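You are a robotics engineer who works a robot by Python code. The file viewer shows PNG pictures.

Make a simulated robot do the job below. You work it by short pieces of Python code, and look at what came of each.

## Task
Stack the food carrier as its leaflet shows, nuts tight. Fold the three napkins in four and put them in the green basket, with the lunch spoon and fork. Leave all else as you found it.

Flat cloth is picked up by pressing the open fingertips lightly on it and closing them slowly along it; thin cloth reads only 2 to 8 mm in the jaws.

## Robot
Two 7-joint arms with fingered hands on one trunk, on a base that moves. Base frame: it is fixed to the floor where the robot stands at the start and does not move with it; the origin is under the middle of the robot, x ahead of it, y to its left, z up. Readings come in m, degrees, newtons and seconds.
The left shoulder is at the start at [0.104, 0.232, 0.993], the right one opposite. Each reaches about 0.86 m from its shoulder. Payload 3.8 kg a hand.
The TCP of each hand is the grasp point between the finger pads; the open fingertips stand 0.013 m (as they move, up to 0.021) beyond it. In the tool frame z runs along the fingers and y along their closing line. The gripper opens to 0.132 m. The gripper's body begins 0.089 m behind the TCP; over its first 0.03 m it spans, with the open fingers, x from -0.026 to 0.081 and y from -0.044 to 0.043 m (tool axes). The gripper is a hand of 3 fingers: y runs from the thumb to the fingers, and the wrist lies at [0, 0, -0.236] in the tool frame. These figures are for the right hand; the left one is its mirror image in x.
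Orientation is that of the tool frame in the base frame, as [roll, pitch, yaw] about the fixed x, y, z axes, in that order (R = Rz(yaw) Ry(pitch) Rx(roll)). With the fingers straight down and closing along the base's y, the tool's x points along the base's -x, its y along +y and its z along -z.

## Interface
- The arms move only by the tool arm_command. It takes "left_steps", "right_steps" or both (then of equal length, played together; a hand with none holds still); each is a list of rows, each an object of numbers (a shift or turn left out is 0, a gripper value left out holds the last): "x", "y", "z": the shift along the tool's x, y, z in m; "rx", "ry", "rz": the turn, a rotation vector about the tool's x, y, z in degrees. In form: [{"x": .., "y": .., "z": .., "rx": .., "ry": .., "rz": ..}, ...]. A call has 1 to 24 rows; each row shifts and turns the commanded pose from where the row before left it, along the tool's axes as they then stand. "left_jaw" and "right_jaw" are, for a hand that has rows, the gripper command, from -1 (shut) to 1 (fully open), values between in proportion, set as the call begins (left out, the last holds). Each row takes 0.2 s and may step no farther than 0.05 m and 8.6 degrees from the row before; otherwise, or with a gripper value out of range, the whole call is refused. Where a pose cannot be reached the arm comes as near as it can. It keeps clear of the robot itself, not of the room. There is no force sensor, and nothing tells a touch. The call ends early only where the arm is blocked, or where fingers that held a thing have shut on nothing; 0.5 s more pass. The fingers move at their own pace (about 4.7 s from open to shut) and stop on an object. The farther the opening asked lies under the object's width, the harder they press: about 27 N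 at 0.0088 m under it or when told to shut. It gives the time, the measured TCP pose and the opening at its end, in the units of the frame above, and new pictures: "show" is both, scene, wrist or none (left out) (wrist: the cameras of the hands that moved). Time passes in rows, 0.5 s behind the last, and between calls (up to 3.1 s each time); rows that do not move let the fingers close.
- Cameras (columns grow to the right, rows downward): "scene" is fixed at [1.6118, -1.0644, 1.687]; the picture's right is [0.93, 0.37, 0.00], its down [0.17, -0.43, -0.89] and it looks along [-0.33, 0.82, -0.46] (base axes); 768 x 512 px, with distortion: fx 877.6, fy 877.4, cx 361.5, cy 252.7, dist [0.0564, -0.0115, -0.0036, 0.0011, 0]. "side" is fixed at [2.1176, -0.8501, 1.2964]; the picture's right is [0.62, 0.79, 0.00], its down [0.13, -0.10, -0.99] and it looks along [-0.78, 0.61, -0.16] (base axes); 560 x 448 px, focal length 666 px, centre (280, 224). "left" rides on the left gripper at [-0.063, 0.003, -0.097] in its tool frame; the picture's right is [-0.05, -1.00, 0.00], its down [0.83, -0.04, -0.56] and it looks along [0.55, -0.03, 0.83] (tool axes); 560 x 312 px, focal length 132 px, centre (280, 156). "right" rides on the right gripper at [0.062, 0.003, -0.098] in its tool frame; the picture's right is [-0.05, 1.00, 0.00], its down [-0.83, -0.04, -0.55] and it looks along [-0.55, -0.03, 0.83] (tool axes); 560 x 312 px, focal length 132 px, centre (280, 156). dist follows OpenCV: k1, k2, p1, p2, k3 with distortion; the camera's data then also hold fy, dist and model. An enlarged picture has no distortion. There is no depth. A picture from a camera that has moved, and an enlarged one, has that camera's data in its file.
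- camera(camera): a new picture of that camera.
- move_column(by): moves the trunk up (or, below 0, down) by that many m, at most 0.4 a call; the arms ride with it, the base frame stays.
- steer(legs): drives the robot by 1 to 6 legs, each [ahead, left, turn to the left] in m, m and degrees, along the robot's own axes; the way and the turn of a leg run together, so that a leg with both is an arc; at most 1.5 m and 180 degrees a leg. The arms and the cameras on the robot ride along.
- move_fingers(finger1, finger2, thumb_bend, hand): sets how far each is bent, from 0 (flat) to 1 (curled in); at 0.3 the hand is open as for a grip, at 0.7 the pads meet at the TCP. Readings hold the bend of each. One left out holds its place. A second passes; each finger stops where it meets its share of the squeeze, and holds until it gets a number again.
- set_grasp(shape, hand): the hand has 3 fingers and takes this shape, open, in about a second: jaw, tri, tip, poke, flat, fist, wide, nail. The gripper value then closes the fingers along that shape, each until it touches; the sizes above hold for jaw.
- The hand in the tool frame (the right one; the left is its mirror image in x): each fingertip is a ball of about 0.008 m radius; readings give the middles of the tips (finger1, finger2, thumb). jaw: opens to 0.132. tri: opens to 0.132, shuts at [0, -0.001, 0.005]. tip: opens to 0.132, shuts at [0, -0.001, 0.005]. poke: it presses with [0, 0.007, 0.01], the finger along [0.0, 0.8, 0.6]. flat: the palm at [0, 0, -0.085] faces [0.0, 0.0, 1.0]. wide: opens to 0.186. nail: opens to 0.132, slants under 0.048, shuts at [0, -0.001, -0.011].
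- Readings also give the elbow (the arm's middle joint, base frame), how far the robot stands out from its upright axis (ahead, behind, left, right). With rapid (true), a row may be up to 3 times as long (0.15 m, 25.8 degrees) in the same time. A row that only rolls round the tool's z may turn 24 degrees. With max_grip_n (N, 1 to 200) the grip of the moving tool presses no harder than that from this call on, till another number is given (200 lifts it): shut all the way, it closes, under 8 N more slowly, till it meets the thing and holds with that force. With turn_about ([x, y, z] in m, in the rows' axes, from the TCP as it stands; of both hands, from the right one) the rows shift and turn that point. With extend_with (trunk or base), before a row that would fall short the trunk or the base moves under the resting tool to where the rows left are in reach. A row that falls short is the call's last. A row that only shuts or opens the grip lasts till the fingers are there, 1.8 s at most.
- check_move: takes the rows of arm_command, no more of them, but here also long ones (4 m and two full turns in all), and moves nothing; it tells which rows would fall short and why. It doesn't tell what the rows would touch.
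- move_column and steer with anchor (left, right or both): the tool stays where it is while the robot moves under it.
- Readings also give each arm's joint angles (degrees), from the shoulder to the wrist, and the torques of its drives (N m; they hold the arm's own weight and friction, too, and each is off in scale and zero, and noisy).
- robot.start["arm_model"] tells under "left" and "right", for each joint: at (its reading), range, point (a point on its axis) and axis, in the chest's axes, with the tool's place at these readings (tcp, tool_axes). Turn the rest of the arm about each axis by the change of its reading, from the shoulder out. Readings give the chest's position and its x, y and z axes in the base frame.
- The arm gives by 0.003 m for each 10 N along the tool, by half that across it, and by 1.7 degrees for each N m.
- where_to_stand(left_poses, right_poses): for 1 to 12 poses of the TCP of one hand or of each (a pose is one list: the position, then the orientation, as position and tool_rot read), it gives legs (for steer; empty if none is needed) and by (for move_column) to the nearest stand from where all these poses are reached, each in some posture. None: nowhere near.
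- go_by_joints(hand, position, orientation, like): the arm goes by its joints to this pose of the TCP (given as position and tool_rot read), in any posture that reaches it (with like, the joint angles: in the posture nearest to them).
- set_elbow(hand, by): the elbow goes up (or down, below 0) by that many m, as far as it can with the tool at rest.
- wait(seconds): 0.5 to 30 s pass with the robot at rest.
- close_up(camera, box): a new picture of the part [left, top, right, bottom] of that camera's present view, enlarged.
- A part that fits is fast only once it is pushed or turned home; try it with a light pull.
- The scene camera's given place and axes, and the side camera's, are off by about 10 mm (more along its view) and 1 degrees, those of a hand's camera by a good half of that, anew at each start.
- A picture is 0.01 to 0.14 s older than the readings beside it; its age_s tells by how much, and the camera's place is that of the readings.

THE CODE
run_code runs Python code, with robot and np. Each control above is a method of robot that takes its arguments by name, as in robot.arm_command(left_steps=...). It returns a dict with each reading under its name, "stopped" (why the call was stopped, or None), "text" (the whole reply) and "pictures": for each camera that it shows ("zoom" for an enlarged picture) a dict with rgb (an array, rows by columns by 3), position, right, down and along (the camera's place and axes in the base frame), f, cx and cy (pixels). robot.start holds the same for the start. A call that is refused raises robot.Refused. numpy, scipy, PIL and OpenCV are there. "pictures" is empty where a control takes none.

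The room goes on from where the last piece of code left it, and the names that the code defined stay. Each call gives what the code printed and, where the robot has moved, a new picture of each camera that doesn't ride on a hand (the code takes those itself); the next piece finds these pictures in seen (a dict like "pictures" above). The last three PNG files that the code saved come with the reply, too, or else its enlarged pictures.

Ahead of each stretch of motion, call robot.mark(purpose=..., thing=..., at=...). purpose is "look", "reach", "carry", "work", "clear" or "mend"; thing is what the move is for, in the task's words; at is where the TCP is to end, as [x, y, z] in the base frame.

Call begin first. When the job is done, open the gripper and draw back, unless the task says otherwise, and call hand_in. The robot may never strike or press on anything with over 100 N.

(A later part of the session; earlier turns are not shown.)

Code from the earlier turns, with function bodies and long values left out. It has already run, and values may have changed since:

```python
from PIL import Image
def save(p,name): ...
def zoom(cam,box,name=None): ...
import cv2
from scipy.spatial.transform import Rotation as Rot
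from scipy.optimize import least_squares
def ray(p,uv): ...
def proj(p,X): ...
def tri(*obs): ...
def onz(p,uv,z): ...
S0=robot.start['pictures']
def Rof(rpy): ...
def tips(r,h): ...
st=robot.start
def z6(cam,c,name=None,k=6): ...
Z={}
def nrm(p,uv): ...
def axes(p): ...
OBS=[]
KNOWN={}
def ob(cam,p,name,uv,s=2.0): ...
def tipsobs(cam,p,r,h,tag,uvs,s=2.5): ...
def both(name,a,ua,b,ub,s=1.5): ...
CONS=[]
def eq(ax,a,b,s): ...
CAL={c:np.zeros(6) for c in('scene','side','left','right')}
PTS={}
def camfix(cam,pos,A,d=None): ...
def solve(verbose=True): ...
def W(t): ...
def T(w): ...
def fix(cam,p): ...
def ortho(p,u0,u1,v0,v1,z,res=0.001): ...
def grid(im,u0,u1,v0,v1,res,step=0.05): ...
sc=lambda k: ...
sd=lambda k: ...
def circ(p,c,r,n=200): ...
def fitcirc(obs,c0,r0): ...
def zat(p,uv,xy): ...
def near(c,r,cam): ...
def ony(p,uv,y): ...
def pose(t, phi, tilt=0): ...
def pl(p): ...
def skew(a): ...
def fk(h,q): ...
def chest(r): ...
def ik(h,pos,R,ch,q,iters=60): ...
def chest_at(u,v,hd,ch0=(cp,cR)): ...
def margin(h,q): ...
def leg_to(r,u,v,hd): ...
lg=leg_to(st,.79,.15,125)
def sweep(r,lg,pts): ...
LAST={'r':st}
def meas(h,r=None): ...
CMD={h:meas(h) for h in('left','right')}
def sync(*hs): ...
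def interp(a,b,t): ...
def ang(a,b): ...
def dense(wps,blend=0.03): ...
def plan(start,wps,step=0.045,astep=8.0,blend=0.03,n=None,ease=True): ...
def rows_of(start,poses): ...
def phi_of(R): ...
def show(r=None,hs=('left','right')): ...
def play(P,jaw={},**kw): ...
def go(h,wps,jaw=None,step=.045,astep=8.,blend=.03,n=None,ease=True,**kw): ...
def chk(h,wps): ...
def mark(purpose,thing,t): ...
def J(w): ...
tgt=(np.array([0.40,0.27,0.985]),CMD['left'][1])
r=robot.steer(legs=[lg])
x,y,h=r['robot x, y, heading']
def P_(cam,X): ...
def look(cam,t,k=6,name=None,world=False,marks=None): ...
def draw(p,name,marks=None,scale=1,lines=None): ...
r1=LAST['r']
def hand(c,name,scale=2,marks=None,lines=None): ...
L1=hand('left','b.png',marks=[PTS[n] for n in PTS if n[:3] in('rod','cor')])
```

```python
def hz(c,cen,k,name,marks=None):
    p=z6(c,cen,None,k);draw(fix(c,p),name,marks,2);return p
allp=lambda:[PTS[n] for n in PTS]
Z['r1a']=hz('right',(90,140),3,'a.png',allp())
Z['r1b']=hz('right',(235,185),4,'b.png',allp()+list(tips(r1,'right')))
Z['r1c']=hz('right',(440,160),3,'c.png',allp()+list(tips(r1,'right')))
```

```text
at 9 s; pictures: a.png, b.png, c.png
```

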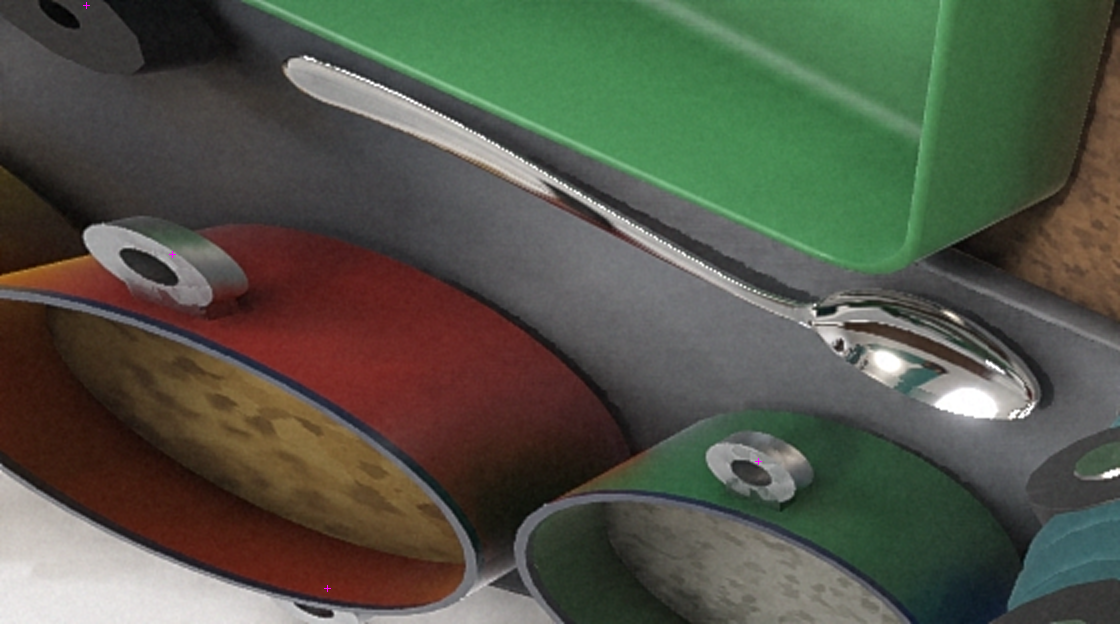

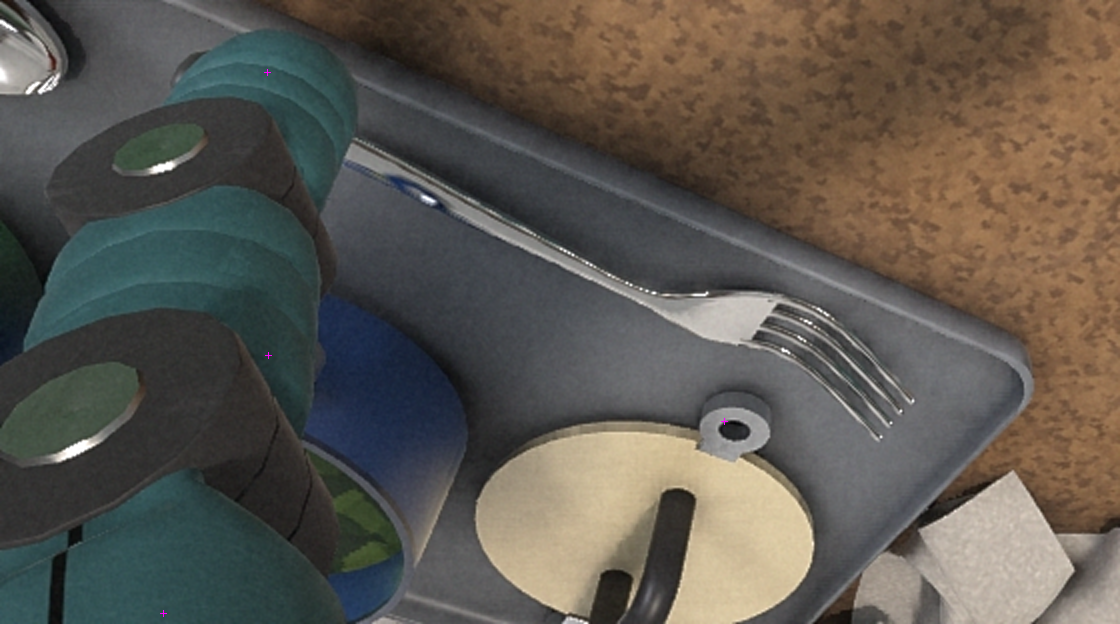

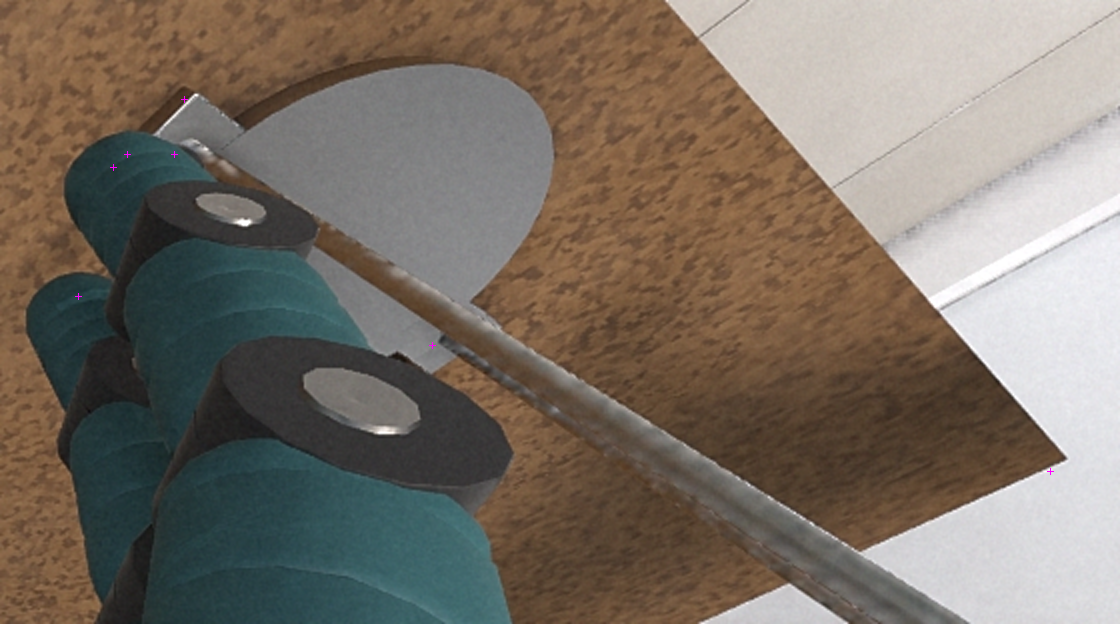

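```python
GC={}  # group -> TCP (centre of its rotation)
GC['t0_left']=np.array(st['left_position']);GC['t0_right']=np.array(st['right_position'])
for o in OBS:
    if o[0]=='left': o[1]['g']='t0_left'
def obh(h,p,r,tag,name,uv2,s=1.5,scale=2):
    ob(h,p,name,(uv2[0]/scale,uv2[1]/scale),s);OBS[-1][1]['g']=f'{tag}_{h}';GC[f'{tag}_{h}']=np.array(r[h+'_position'])
def tipk(r,h,tag):
    GC[f'{tag}_{h}']=np.array(r[h+'_position'])
    for i,X in enumerate(tips(r,h)): KNOWN[f'{tag}_{h}{i}']=(X,f'{tag}_{h}')
GRP={}
def solve(verbose=True):
    names=sorted({o[2] for o in OBS if o[2] not in KNOWN});groups=sorted(GC)
    for n in names:
        if n not in PTS:
            rs=[(o[1]['position'],o[1]['A']@np.r_[o[3],1]) for o in OBS if o[2]==n]
            if len(rs)>1:
                A=sum(np.eye(3)-np.outer(d,d)/(d@d) for o,d in rs);b=sum((np.eye(3)-np.outer(d,d)/(d@d))@o for o,d in rs);PTS[n]=np.linalg.solve(A,b)
            else: o,d=rs[0];PTS[n]=o+d*(0.77-o[2])/d[2]
    cams=list(CAL)
    x0=np.concatenate([CAL[c] for c in cams]+[PTS[n] for n in names]+[GRP.get(g,np.zeros(6)) for g in groups])
    def unpack(x):
        C={c:x[6*i:6*i+6] for i,c in enumerate(cams)};k=24
        P={n:x[k+3*i:k+3*i+3] for i,n in enumerate(names)};k+=3*len(names)
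        G={g:x[k+6*i:k+6*i+6] for i,g in enumerate(groups)}
        RG={g:cv2.Rodrigues(G[g][3:])[0] for g in groups}
        for n,(X,g) in KNOWN.items(): P[n]=GC[g]+RG[g]@(X-GC[g])+G[g][:3]
        return C,P,G,RG
    def res(x):
        C,P,G,RG=unpack(x);r=[]
        RC={c:cv2.Rodrigues(C[c][3:])[0] for c in cams}
        for cam,p,n,xy,s in OBS:
            pos=p['position']+p['A']@C[cam][:3];A=p['A']@RC[cam]
            if 'g' in p: g=p['g'];pos=GC[g]+RG[g]@(pos-GC[g])+G[g][:3];A=RG[g]@A
            q=(P[n]-pos)@A;r+=list((q[:2]/q[2]-xy)/s)
        for c in cams:
            k=1 if c in('scene','side') else .55
            r+=list(C[c][:3]/(np.array([.008,.008,.015])*k))+list(C[c][3:]/(np.radians(.8)*k))
        for g in groups: r+=list(G[g][:3]/.0025)+list(G[g][3:]/np.radians(.35))
        for f in CONS: r+=f(P)
        return np.array(r)
    s=least_squares(res,x0,x_scale=0.01,max_nfev=15)
    C,P,G,RG=unpack(s.x);CAL.update({c:C[c].copy() for c in cams});PTS.update({n:P[n].copy() for n in names});GRP.update({g:G[g].copy() for g in groups})
    if verbose:
        print('cost',s.cost,len(s.fun),len(x0))
        for c in cams: print(c,C[c][:3],np.degrees(C[c][3:]))
        for g in groups: print(g,T(G[g][:3]),np.degrees(T(G[g][3:])).round(2))
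        for i,o in enumerate(OBS):
            if np.abs(s.fun[2*i:2*i+2]).max()>2: print('  big',o[0],o[2],s.fun[2*i:2*i+2])
tipk(r1,'right','t1');tipk(r1,'left','t1')
for i,uv in enumerate([(234,336),(286,328),(463,418)]): ob('side',Z['sd_1'],f't1_right{i}',uv,2)
for i,uv in enumerate([(193,249),(238,245),(347,289)]): ob('side',Z['sd_1l'],f't1_left{i}',uv,2)
for k,n,uv in [('r1a','nut1',(59,12)),('r1a','redF',(149,266)),('r1a','greenF',(751,473)),('r1a','redB',(316,609)),('r1b','lidF',(733,430)),('r1c','tabB1',(196,95)),('r1c','cornerFL',(1067,459))]:
    obh('right',Z[k],r1,'t1',n,uv,1.2)
obh('right',Z['r1b'],r1,'t1','t1_right2',(283,98),5);obh('right',Z['r1c'],r1,'t1','t1_right0',(120,181),4);obh('right',Z['r1c'],r1,'t1','t1_right1',(73,313),4)
obh('left',L1,r1,'t1','rodA_bot',(768,78),1);obh('left',L1,r1,'t1','rodB_bot',(836,184),1)
solve()
for n in PTS: print(n,T(PTS[n]))
```

```text
cost 557.1027488672989 237 126
scene [-0.0011  0.     -0.0212] [-0.1018  0.3814 -0.4011]
side [-0.0029 -0.0084 -0.0164] [0.5502 0.3323 0.0997]
left [0.0001 0.0031 0.001 ] [-0.2304  0.0509  0.0434]
right [-0.001  -0.003  -0.0015] [0.2319 0.1439 0.1261]
t0_left [-0.0006 -0.0014 -0.0001] [ 0.45  0.35 -0.09]
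t0_right [ 0.0009 -0.0019 -0.0006] [0.1  0.08 0.02]
t1_left [-0.0015 -0.0009  0.    ] [-0.24  0.06  0.31]
t1_right [ 0.0005  0.0049 -0.0004] [-0.22  0.12 -0.46]
  big side t1_left0 [22.9091 -1.7352]
  big side t1_left1 [-23.2906   2.4368]
blueB [0.7993 0.9439 0.808 ]
blueF [0.7994 0.8004 0.808 ]
brk [1.2723 0.9611 1.0654]
cornerBL [0.1222 0.9704 0.7613]
cornerFL [0.1221 0.4215 0.7614]
greenB [0.926 0.944 0.808]
greenF [0.9266 0.8006 0.808 ]
lidB [0.6724 0.9433 0.7758]
lidF [0.6728 0.7999 0.7758]
nut1 [1.0892 0.7587 0.7809]
nut2 [1.1236 0.7635 0.7809]
redB [1.0533 0.9443 0.8078]
redF [1.0538 0.8007 0.8081]
rodA_bot [0.4177 0.5211 0.7685]
rodA_thr [0.4178 0.5211 0.9526]
rodA_top [0.4177 0.521  0.9769]
rodB_bot [0.5612 0.5223 0.7685]
rodB_thr [0.5612 0.5224 0.9527]
rodB_top [0.5612 0.5223 0.9769]
shelfBRb [1.2945 0.9722 1.1588]
shelfBRt [1.2935 0.9718 1.1757]
shelfFRb [1.2942 0.7713 1.1588]
tabB1 [0.5732 0.5098 0.7684]
tabB2 [0.5736 0.5354 0.7684]
yellowB [1.1804 0.9447 0.8079]
yellowF [1.1807 0.8011 0.8081]
at 9 s; pictures: none, as the robot has not moved
```

```python
for i,o in enumerate(OBS):
    if o[2]=='t1_left0': OBS[i]=(o[0],o[1],'t1_left1',o[3],o[4])
    elif o[2]=='t1_left1': OBS[i]=(o[0],o[1],'t1_left0',o[3],o[4])
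solve()
for n in PTS: print(n,T(PTS[n]))
ch=chest(LAST['r']);q=np.radians(LAST['r']['right_joint angles'])
for t,phi in [([.8,.7,.89],225),([.923,.871,.85],225),([.923,.871,.806],225),([.923,.871,.866],225),([.75,.68,.9],200),([.49,.65,.985],135),([.49,.5226,.99],135),([.49,.5226,.81],135)]:
    q,e,pts=ik('right',*pose(t,phi),ch,q,200);print(t,phi,np.degrees(q).round(),round(e,4),T(pts[3]))
print(chk('right',[pose([.923,.871,.85],225),pose([1.175,.871,.806],225),pose([1.175,.871,.866],225),pose([.49,.65,.985],135),pose([.49,.5226,.99],135),pose([.49,.5226,.81],135)]))
```

```text
cost 17.192432175804136 237 126
scene [-0.0014  0.0004 -0.0119] [-0.0851  0.2949 -0.4349]
side [-0.0017 -0.0079 -0.0058] [0.5553 0.2472 0.0897]
left [0.0002 0.0026 0.0013] [-0.2349  0.0882 -0.0231]
right [-0.0011 -0.003  -0.0011] [0.2474 0.2152 0.0797]
t0_left [ 0.0001 -0.0022 -0.0003] [0.4  0.32 0.04]
t0_right [ 0.0003 -0.0008 -0.0006] [0.1  0.08 0.07]
t1_left [-0.0002 -0.0008 -0.0001] [-0.17  0.1   0.04]
t1_right [-0.0005  0.0043  0.    ] [-0.21  0.09 -0.47]
blueB [0.7976 0.941  0.8091]
blueF [0.798  0.7984 0.8092]
brk [1.2678 0.9587 1.065 ]
cornerBL [0.1241 0.9664 0.7627]
cornerFL [0.1248 0.4208 0.7628]
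greenB [0.9235 0.9413 0.8092]
greenF [0.9244 0.7988 0.8092]
lidB [0.6714 0.9403 0.7772]
lidF [0.672  0.7977 0.7772]
nut1 [1.0861 0.7574 0.7823]
nut2 [1.1203 0.7622 0.7823]
redB [1.0502 0.9417 0.809 ]
redF [1.0509 0.7991 0.8093]
rodA_bot [0.4186 0.5204 0.7697]
rodA_thr [0.4186 0.5204 0.9528]
rodA_top [0.4185 0.5203 0.9769]
rodB_bot [0.5612 0.5217 0.7698]
rodB_thr [0.5612 0.5219 0.9528]
rodB_top [0.5612 0.5218 0.9769]
shelfBRb [1.29   0.9699 1.1577]
shelfBRt [1.2889 0.9694 1.1745]
shelfFRb [1.2899 0.7703 1.1577]
tabB1 [0.5732 0.5093 0.7696]
tabB2 [0.5736 0.5347 0.7697]
yellowB [1.1764 0.9423 0.8091]
yellowF [1.177  0.7997 0.8093]
[0.8, 0.7, 0.89] 225 [123. 100. -69. 117. 110. -99. -53.] 0.0 [1.0855 0.6309 1.0701]
[0.923, 0.871, 0.85] 225 [114. 102. -75.  81. 103. -95. -94.] 0.0 [1.0954 0.6285 1.0557]
[0.923, 0.871, 0.806] 225 [110. 102. -78.  83. 103. -87. -94.] 0.0 [1.098  0.6286 1.0488]
[0.923, 0.871, 0.866] 225 [116. 101. -74.  79. 102. -97. -94.] 0.0001 [1.0934 0.6292 1.0581]
[0.75, 0.68, 0.9] 200 [ 126.   91.  -68.  115.  111. -100.  -20.] 0.0 [1.041  0.6546 1.0723]
[0.49, 0.65, 0.985] 135 [ 145.   42.  -77.   64.  109. -107.   46.] 0.0 [0.7723 0.6269 1.1254]
[0.49, 0.5226, 0.99] 135 [ 148.   40.  -73.   82.  115. -104.   68.] 0.0 [0.7629 0.6118 1.1424]
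[0.49, 0.5226, 0.81] 135 [133.  40. -82.  97. 102. -87.  75.] 0.0 [0.7619 0.6468 1.0575]
every row is in reach
right fingertips at the last pose, as now bent (base frame): [[0.69, 0.169, 0.805], [0.714, 0.171, 0.805], [0.718, 0.022, 0.806]]
at 9 s; pictures: scene, side
```

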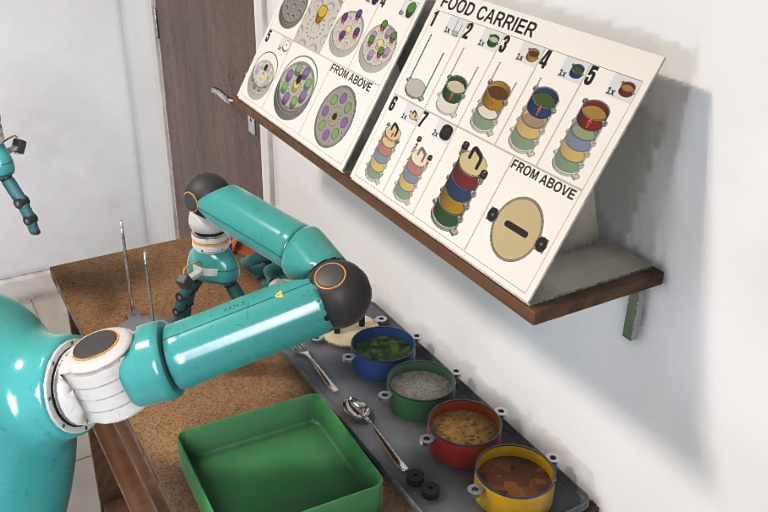

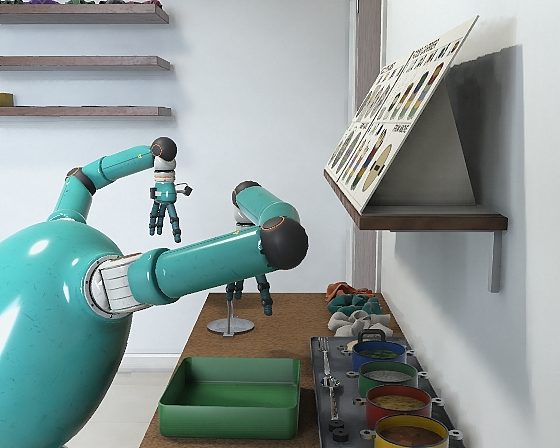

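```python
mark('reach','green tin',[.924,.868,.806])
r=go('right',[pose([.84,.72,.858],222),pose([.924,.867,.838],225)],blend=.06)
r2=r
def ring(c,r,n=60): a=np.linspace(0,2*np.pi,n);return np.asarray(c)+np.stack([r*np.cos(a),r*np.sin(a),0*a],-1)
R2=hand('right','a.png',marks=allp(),lines=[ring((PTS['greenF']+PTS['greenB'])/2+[0,0,.005],.0585)])
Z['sc_2']=look('scene',[.924,.87,.83],5,'b.png',marks=tips(r,'right'))
Z['sd_2']=look('side',[.924,.87,.83],6,'c.png',marks=tips(r,'right'))
print(proj(sc('sc_2'),tips(r,'right')),proj(sd('sd_2'),tips(r,'right')))
```

```text
t 11.4 stopped None
  right T [0.9244 0.8667 0.8387] phi 225.0 z [ 0.004 -0.001 -1.   ] w 0.132 err [ 0.0004 -0.0003  0.0007] 0.2 q [115. 103. -78.  82. 103. -93. -93.] elb [1.1   0.626 1.056]
[[154.2298 235.8913]
 [173.365  196.4938]
 [598.0191 284.4103]] [[ 71.5958 168.7619]
 [116.6769 151.1437]
 [463.1238 270.2955]]
at 11 s; pictures: scene, side, a.png, b.png, c.png
```

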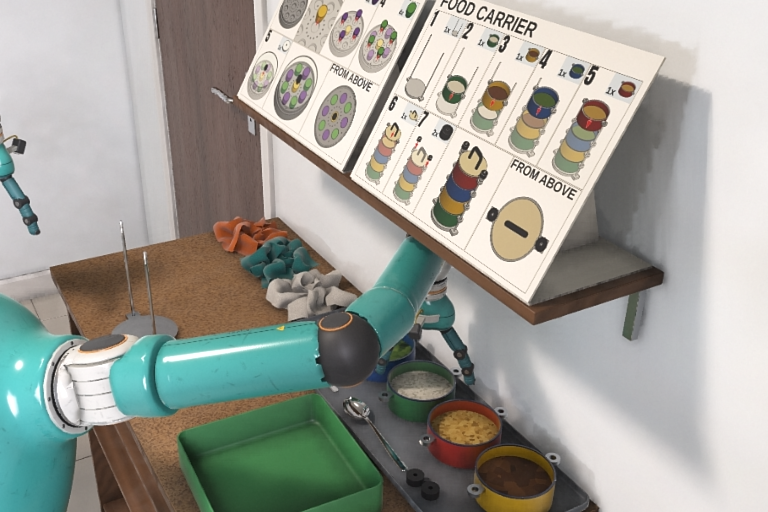

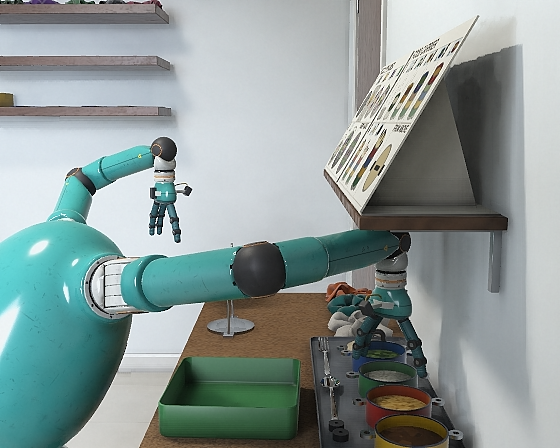

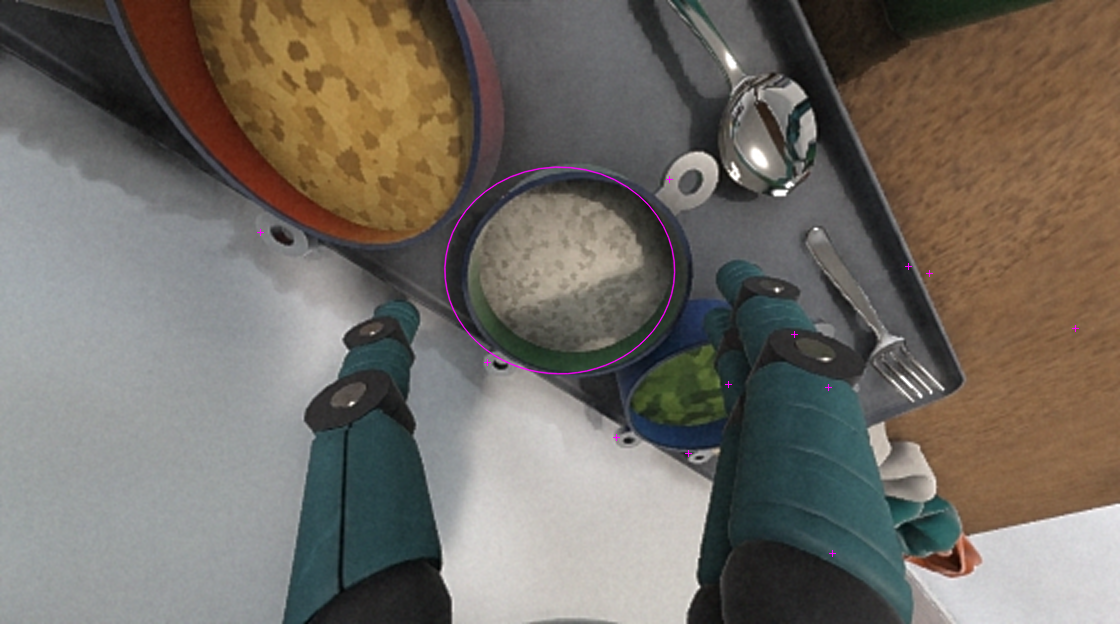

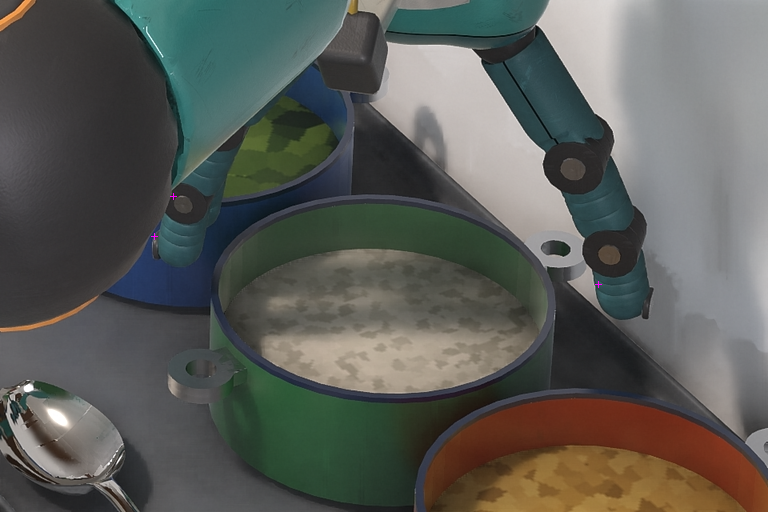

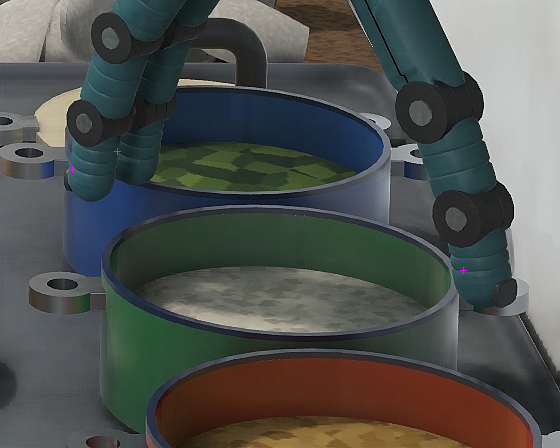

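```python
Z['r2a']=hz('right',(295,135),2.3,'a.png')
Z['r2b']=hz('right',(330,205),5,'b.png')
Z['r2c']=hz('right',(150,115),5,'c.png')
```

```text
at 11 s; pictures: a.png, b.png, c.png
```

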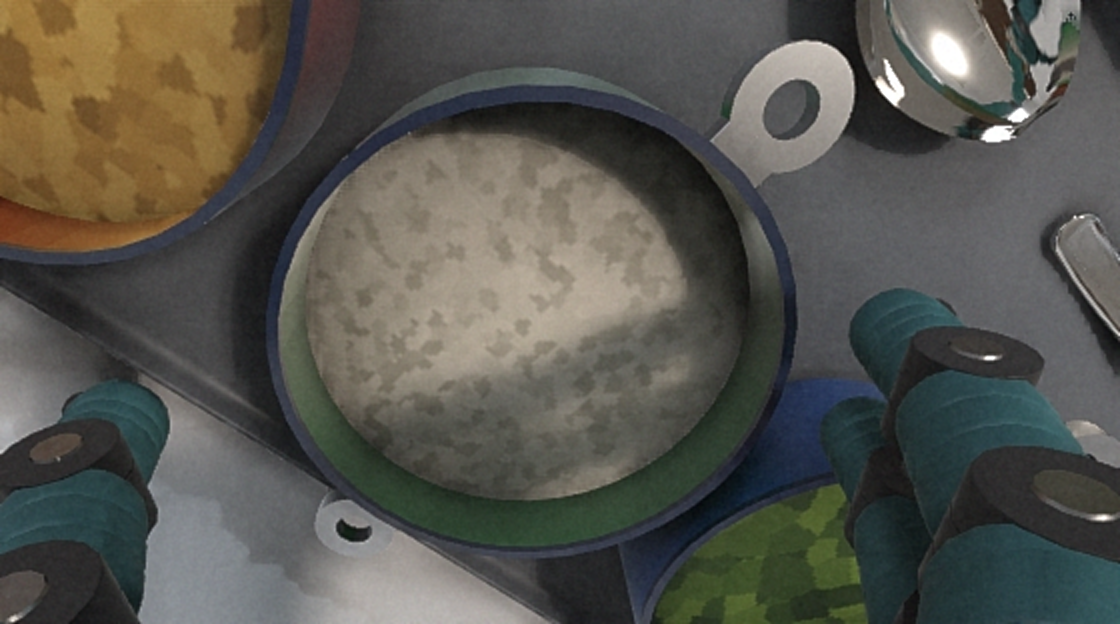

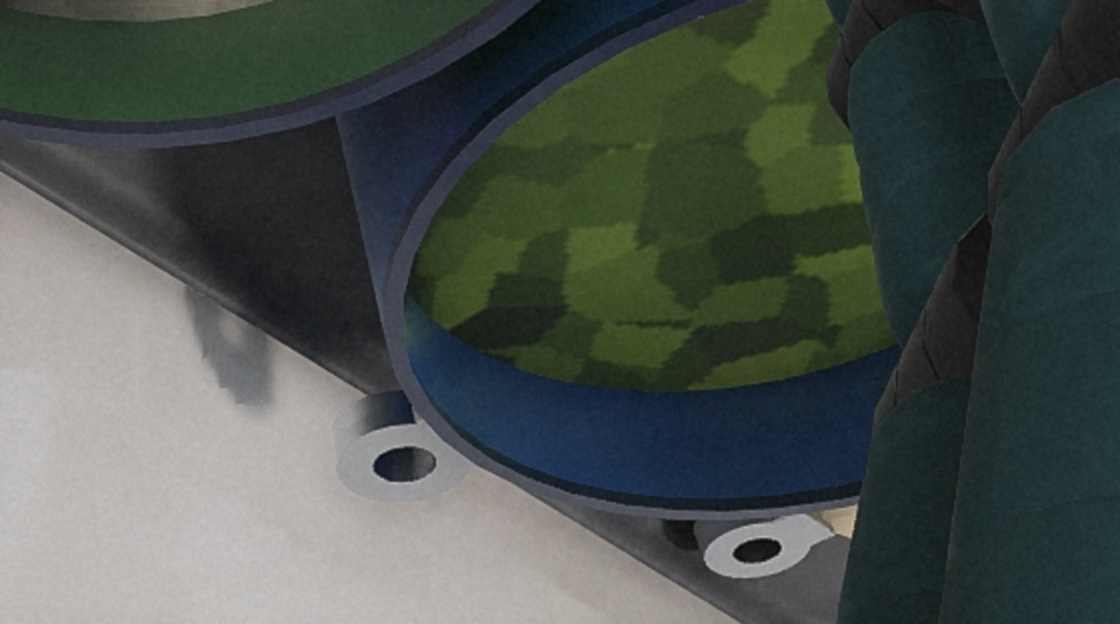

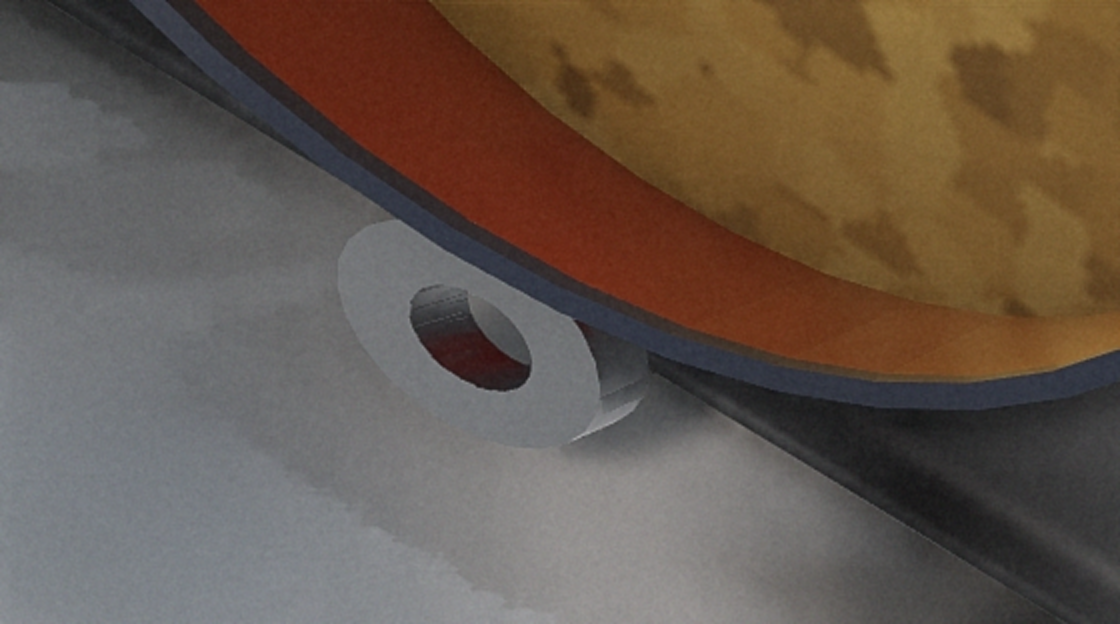

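```python
tipk(r2,'right','t2')
for k,n,uv in [('r2a','greenF',(791,109)),('r2a','greenB',(353,528)),('r2b','blueB',(405,464)),('r2b','lidB',(757,550)),('r2c','redB',(470,337))]:
    obh('right',Z[k],r2,'t2',n,uv,1.0)
for i,uv in [(0,(181,245)),(2,(623,295))]: ob('scene',Z['sc_2'],f't2_right{i}',uv,2)
for i,uv in enumerate([(92,180),(136,163),(487,282)]): ob('side',Z['sd_2'],f't2_right{i}',uv,2)
solve()
for n in PTS: print(n,T(PTS[n]))
```

```text
cost 25.372102213711784 263 132
scene [-0.0033  0.0001 -0.0065] [-0.0788  0.2469 -0.4495]
side [-0.0018 -0.0077  0.0011] [0.5677 0.1918 0.0956]
left [0.0001 0.0025 0.0018] [-0.2354  0.0836 -0.0578]
right [-0.0008 -0.0026 -0.0011] [0.5023 0.0874 0.0394]
t0_left [-0.0006 -0.0037 -0.0001] [0.36 0.32 0.11]
t0_right [ 0.     -0.0008 -0.    ] [0.1  0.07 0.1 ]
t1_left [-0.0005 -0.0016  0.0001] [-0.16  0.13  0.05]
t1_right [-0.0029  0.003   0.0002] [-0.1   0.32 -0.38]
t2_right [ 0.0041  0.0037 -0.001 ] [-0.11 -0.47 -0.26]
blueB [0.7947 0.9386 0.8096]
blueF [0.7953 0.7964 0.8096]
brk [1.2637 0.9567 1.0646]
cornerBL [0.1235 0.9632 0.7635]
cornerFL [0.1246 0.4193 0.7636]
greenB [0.9208 0.9389 0.8097]
greenF [0.9213 0.797  0.8096]
lidB [0.6689 0.9377 0.7778]
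lidF [0.6697 0.7956 0.7778]
nut1 [1.0827 0.7558 0.7829]
nut2 [1.1168 0.7606 0.7828]
redB [1.0466 0.9395 0.8094]
redF [1.0475 0.7973 0.8098]
rodA_bot [0.4173 0.5189 0.7704]
rodA_thr [0.4174 0.5189 0.9529]
rodA_top [0.4172 0.5188 0.977 ]
rodB_bot [0.5594 0.5204 0.7704]
rodB_thr [0.5595 0.5205 0.9529]
rodB_top [0.5595 0.5204 0.977 ]
shelfBRb [1.2857 0.9679 1.157 ]
shelfBRt [1.2847 0.9674 1.1737]
shelfFRb [1.2858 0.7689 1.157 ]
tabB1 [0.5714 0.5079 0.7703]
tabB2 [0.5718 0.5333 0.7704]
yellowB [1.1726 0.9401 0.8096]
yellowF [1.1733 0.798  0.8097]
at 11 s; pictures: none, as the robot has not moved
```

```python
def grip(h,jaw=-1,n=1,**kw): return play({h:[CMD[h]]*n},{h:jaw},**kw)
r=go('right',[pose([.917,.8643,.825],225),pose([.917,.8643,.806],225)],step=.015,blend=.008)
r=grip('right');print(r['right_bend'],r['right_fingertips'])
Z['g1']=hz('right',(280,150),2,'a.png')
Z['sd_3']=look('side',[.924,.87,.81],6,'b.png',marks=tips(r,'right'))
```

```text
t 12.6 stopped None
  right T [0.917  0.8644 0.8066] phi 224.9 z [ 0.005 -0.    -1.   ] w 0.132 err [-0.      0.0001  0.0006] 0.3 q [112. 102. -79.  85. 103. -88. -92.] elb [1.099 0.627 1.05 ]
t 14.3 stopped None
  right T [0.9173 0.8645 0.8069] phi 224.9 z [ 0.005 -0.    -1.   ] w 0.1091 err [0.0003 0.0002 0.0009] 0.3 q [112. 102. -79.  85. 103. -88. -92.] elb [1.099 0.627 1.05 ]
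[0.38, 0.37, 0.37] [[0.0116, 0.0608, 0.0056], [-0.0122, 0.0621, 0.0054], [0.0006, -0.0624, 0.0047]]
at 14 s; pictures: scene, side, a.png, b.png
```

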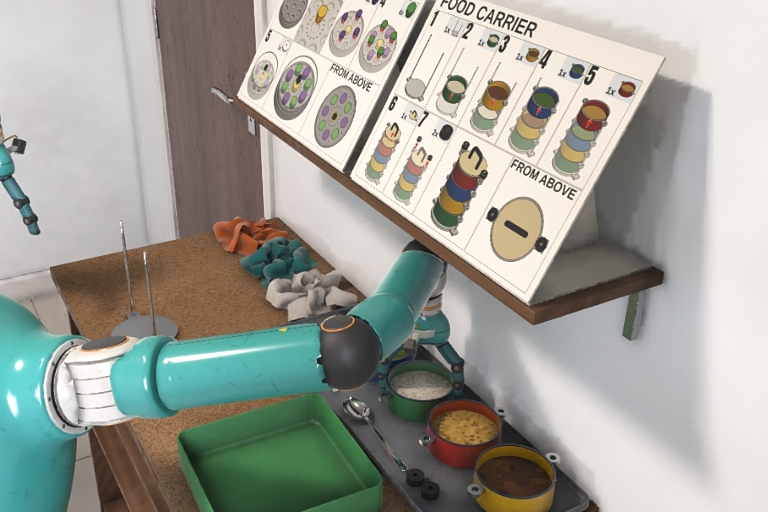

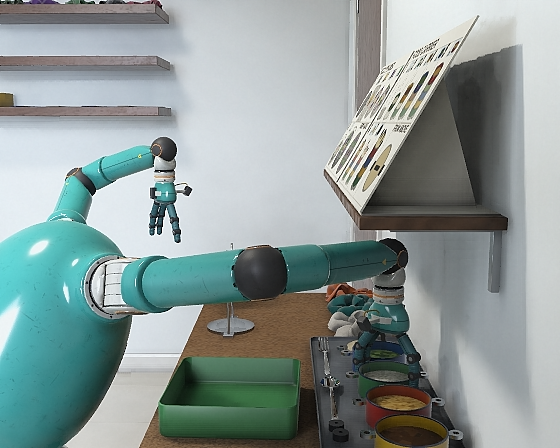

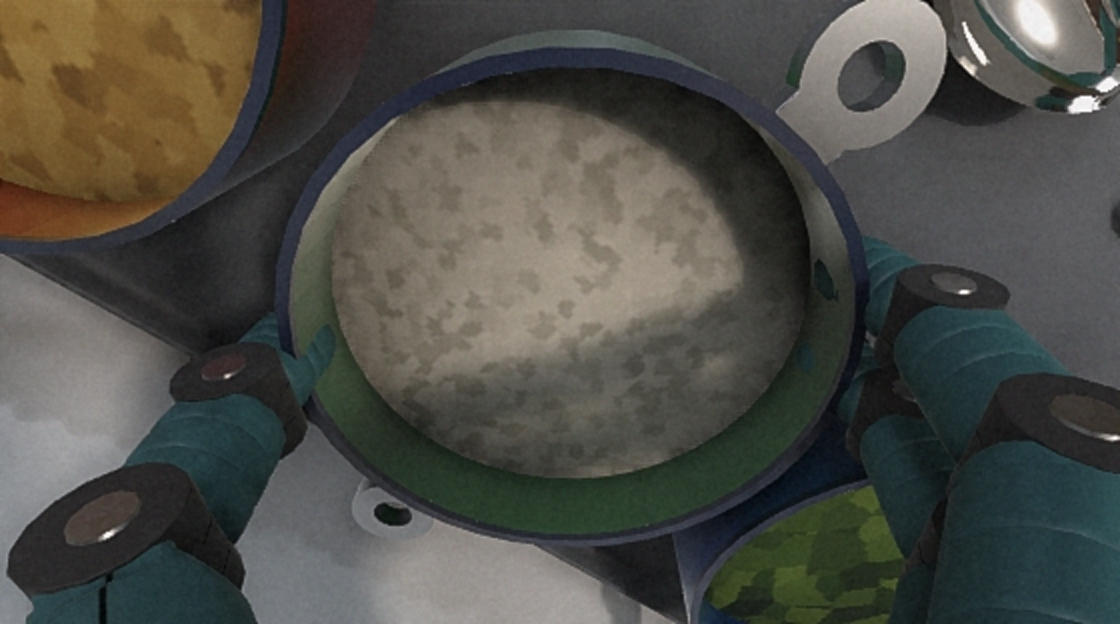

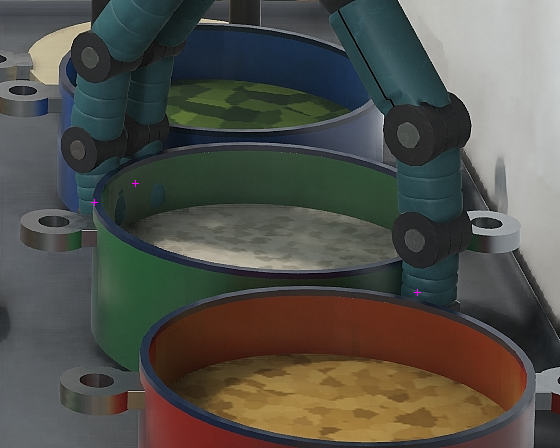

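```python
CC=T((PTS['rodA_top']+PTS['rodB_top'])/2);print(CC)
wps=[pose([.917,.8643,.866],225),pose([.87,.735,.876],235),pose([.66,.60,1.0],290),pose([.57,.55,1.033],308),pose([CC[0],CC[1],1.033],315.3),pose([CC[0],CC[1],.994],315.3)]
print(chk('right',wps))
q=np.radians(LAST['r']['right_joint angles'])
for w in wps:
    q,e,pts=ik('right',*w,ch,q,200);print(T(w[0]),np.degrees(q).round(),round(e,4),T(pts[3]))
PL=plan(CMD['right'],wps,step=.035,astep=7,blend=[.02,.05,.05,.03,.012]);print(len(PL))
for p in PL:
    t=T(p[0]);print(t.round(3),round(phi_of(p[1])),'rodB d',np.linalg.norm(t[:2]-[.5595,.5204]).round(3),'bottom',round(t[2]-.04,3))
```

```text
[0.4884 0.5196 0.977 ]
every row is in reach
right fingertips at the last pose, as now bent (base frame): [[0.725, 0.036, 0.988], [0.701, 0.032, 0.988], [0.7, 0.157, 0.989]]
[0.917  0.8643 0.866 ] [117. 102. -76.  82. 103. -97. -92.] 0.0001 [1.0949 0.6277 1.0598]
[0.87  0.735 0.876] [120. 111. -72. 114. 109. -96. -78.] 0.0002 [1.1307 0.5945 1.0705]
[0.66 0.6  1.  ] [ 138.   69.  -60.  106.  119. -113.  -89.] 0.0 [0.921  0.6699 1.1081]
[0.57  0.55  1.033] [ 146.   51.  -63.   91.  118. -113. -102.] 0.0 [0.8231 0.6417 1.1391]
[0.4884 0.5196 1.033 ] [ 148.   36.  -65.   75.  112. -113. -112.] 0.0 [0.7472 0.6008 1.1435]
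[0.4884 0.5196 0.994 ] [ 144.   37.  -66.   81.  111. -109. -110.] 0.0 [0.7511 0.6149 1.1238]
21
[0.917 0.864 0.823] 225 rodB d 0.496 bottom 0.783
[0.916 0.862 0.858] 225 rodB d 0.494 bottom 0.818
[0.906 0.833 0.868] 227 rodB d 0.466 bottom 0.828
[0.894 0.8   0.871] 230 rodB d 0.436 bottom 0.831
[0.881 0.768 0.874] 233 rodB d 0.406 bottom 0.834
[0.864 0.739 0.881] 237 rodB d 0.375 bottom 0.841
[0.84  0.716 0.894] 243 rodB d 0.343 bottom 0.854
[0.814 0.699 0.909] 250 rodB d 0.311 bottom 0.869
[0.788 0.682 0.924] 256 rodB d 0.28 bottom 0.884
[0.762 0.666 0.94 ] 263 rodB d 0.249 bottom 0.9
[0.736 0.649 0.955] 270 rodB d 0.218 bottom 0.915
[0.71  0.632 0.971] 277 rodB d 0.187 bottom 0.931
[0.684 0.615 0.986] 284 rodB d 0.156 bottom 0.946
[0.656 0.599 1.   ] 290 rodB d 0.124 bottom 0.96
[0.628 0.582 1.012] 296 rodB d 0.092 bottom 0.972
[0.599 0.566 1.022] 302 rodB d 0.061 bottom 0.982
[0.569 0.551 1.031] 307 rodB d 0.032 bottom 0.991
[0.537 0.538 1.033] 311 rodB d 0.028 bottom 0.993
[0.505 0.526 1.033] 314 rodB d 0.055 bottom 0.993
[0.488 0.52  1.011] 315 rodB d 0.071 bottom 0.971
[0.488 0.52  0.994] 315 rodB d 0.071 bottom 0.954
at 14 s; pictures: scene, side
```

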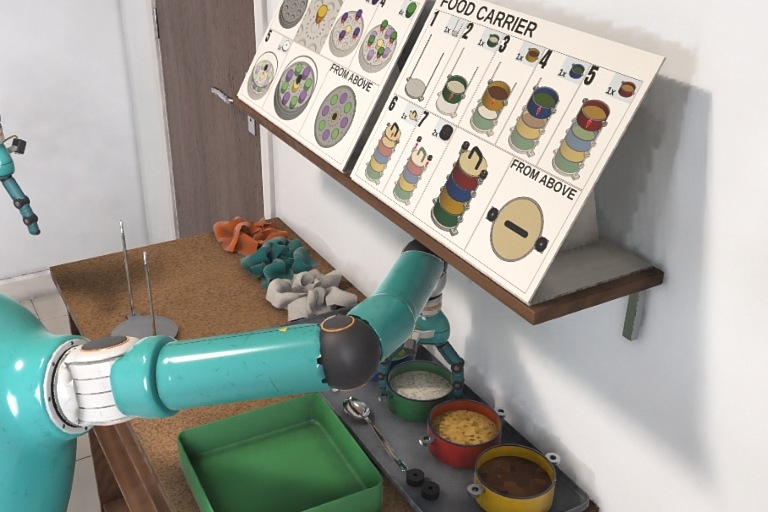

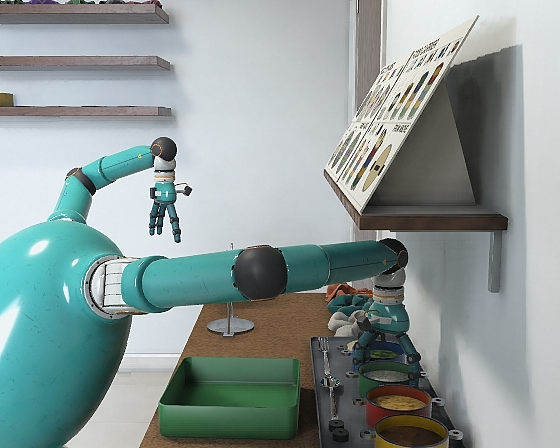

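```python
mark('carry','green tin',[CC[0],CC[1],.811])
wps=[pose([.917,.8643,.865],225),pose([.87,.73,.875],235),pose([.68,.59,1.028],288),pose([CC[0],CC[1],1.03],315.3)]
r=go('right',wps,step=.035,astep=7,blend=[.015,.05,.05]);r4=r
def rods(): return [PTS['rodA_top'],PTS['rodB_top']]
R4=hand('right','a.png',marks=allp())
Z['sc_4']=look('scene',[.49,.52,1.01],5,'b.png',marks=tips(r,'right'))
Z['sd_4']=look('side',[.49,.52,1.01],6,'c.png',marks=tips(r,'right'))
```

```text
t 18.9 stopped None
  right T [0.4884 0.5188 1.03  ] phi 315.3 z [ 0.007  0.003 -1.   ] w 0.1083 err [ 0.     -0.0008  0.    ] 0.4 q [ 150.   37.  -69.   75.  115. -110. -113.] elb [0.752 0.597 1.153]
at 19 s; pictures: scene, side, a.png, b.png, c.png
```

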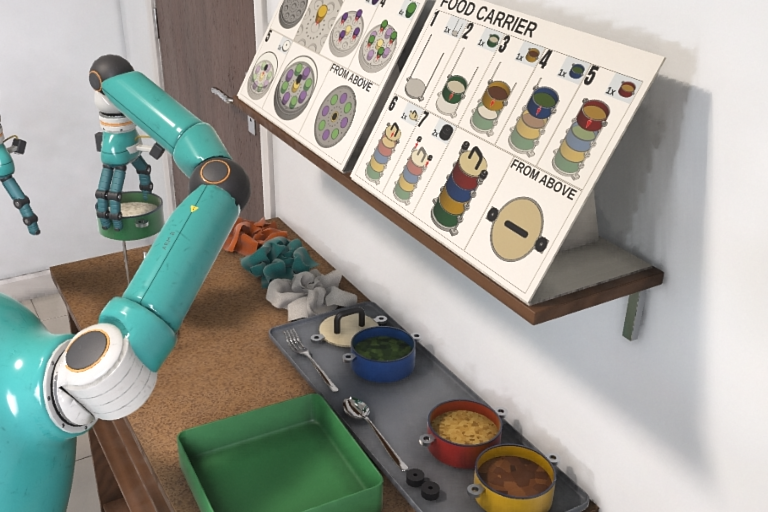

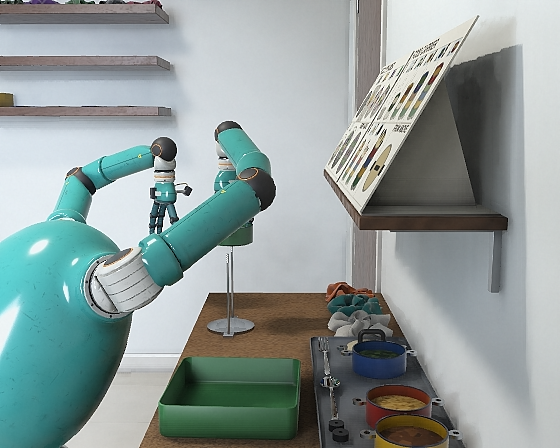

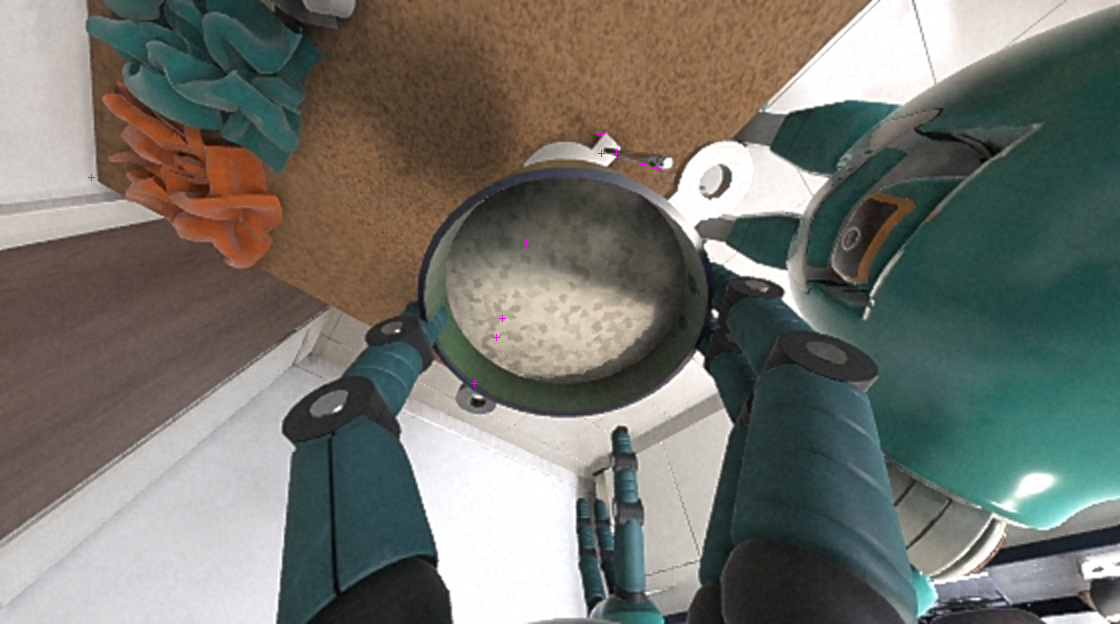

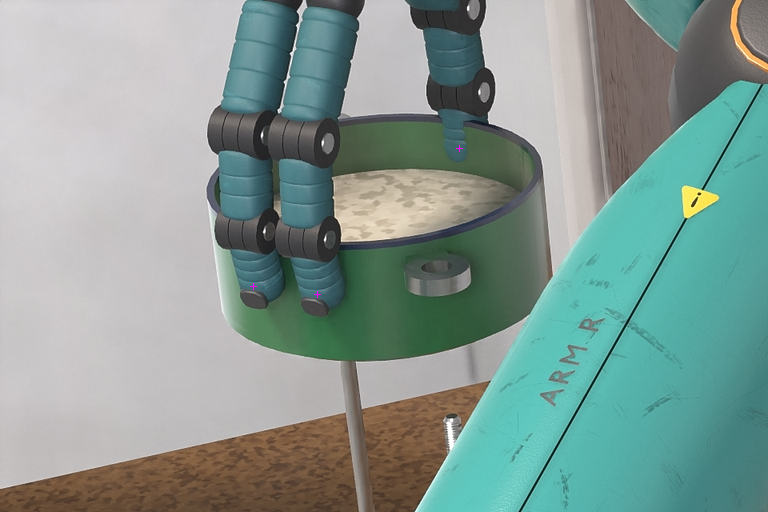

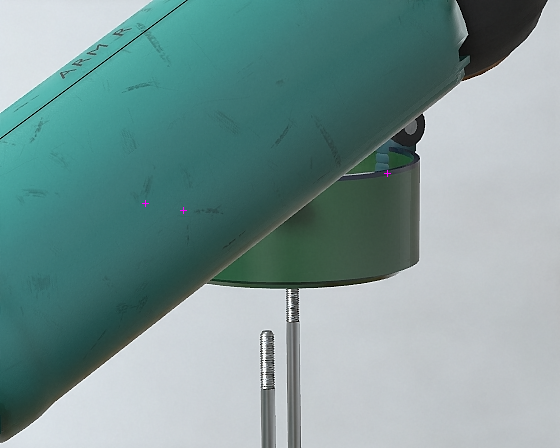

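```python
Z['g2']=hz('right',(280,150),2,'a.png')
Z['r4a']=hz('right',(335,90),5,'b.png')
Z['r4b']=hz('right',(110,125),3,'c.png')
```

```text
at 19 s; pictures: a.png, b.png, c.png
```

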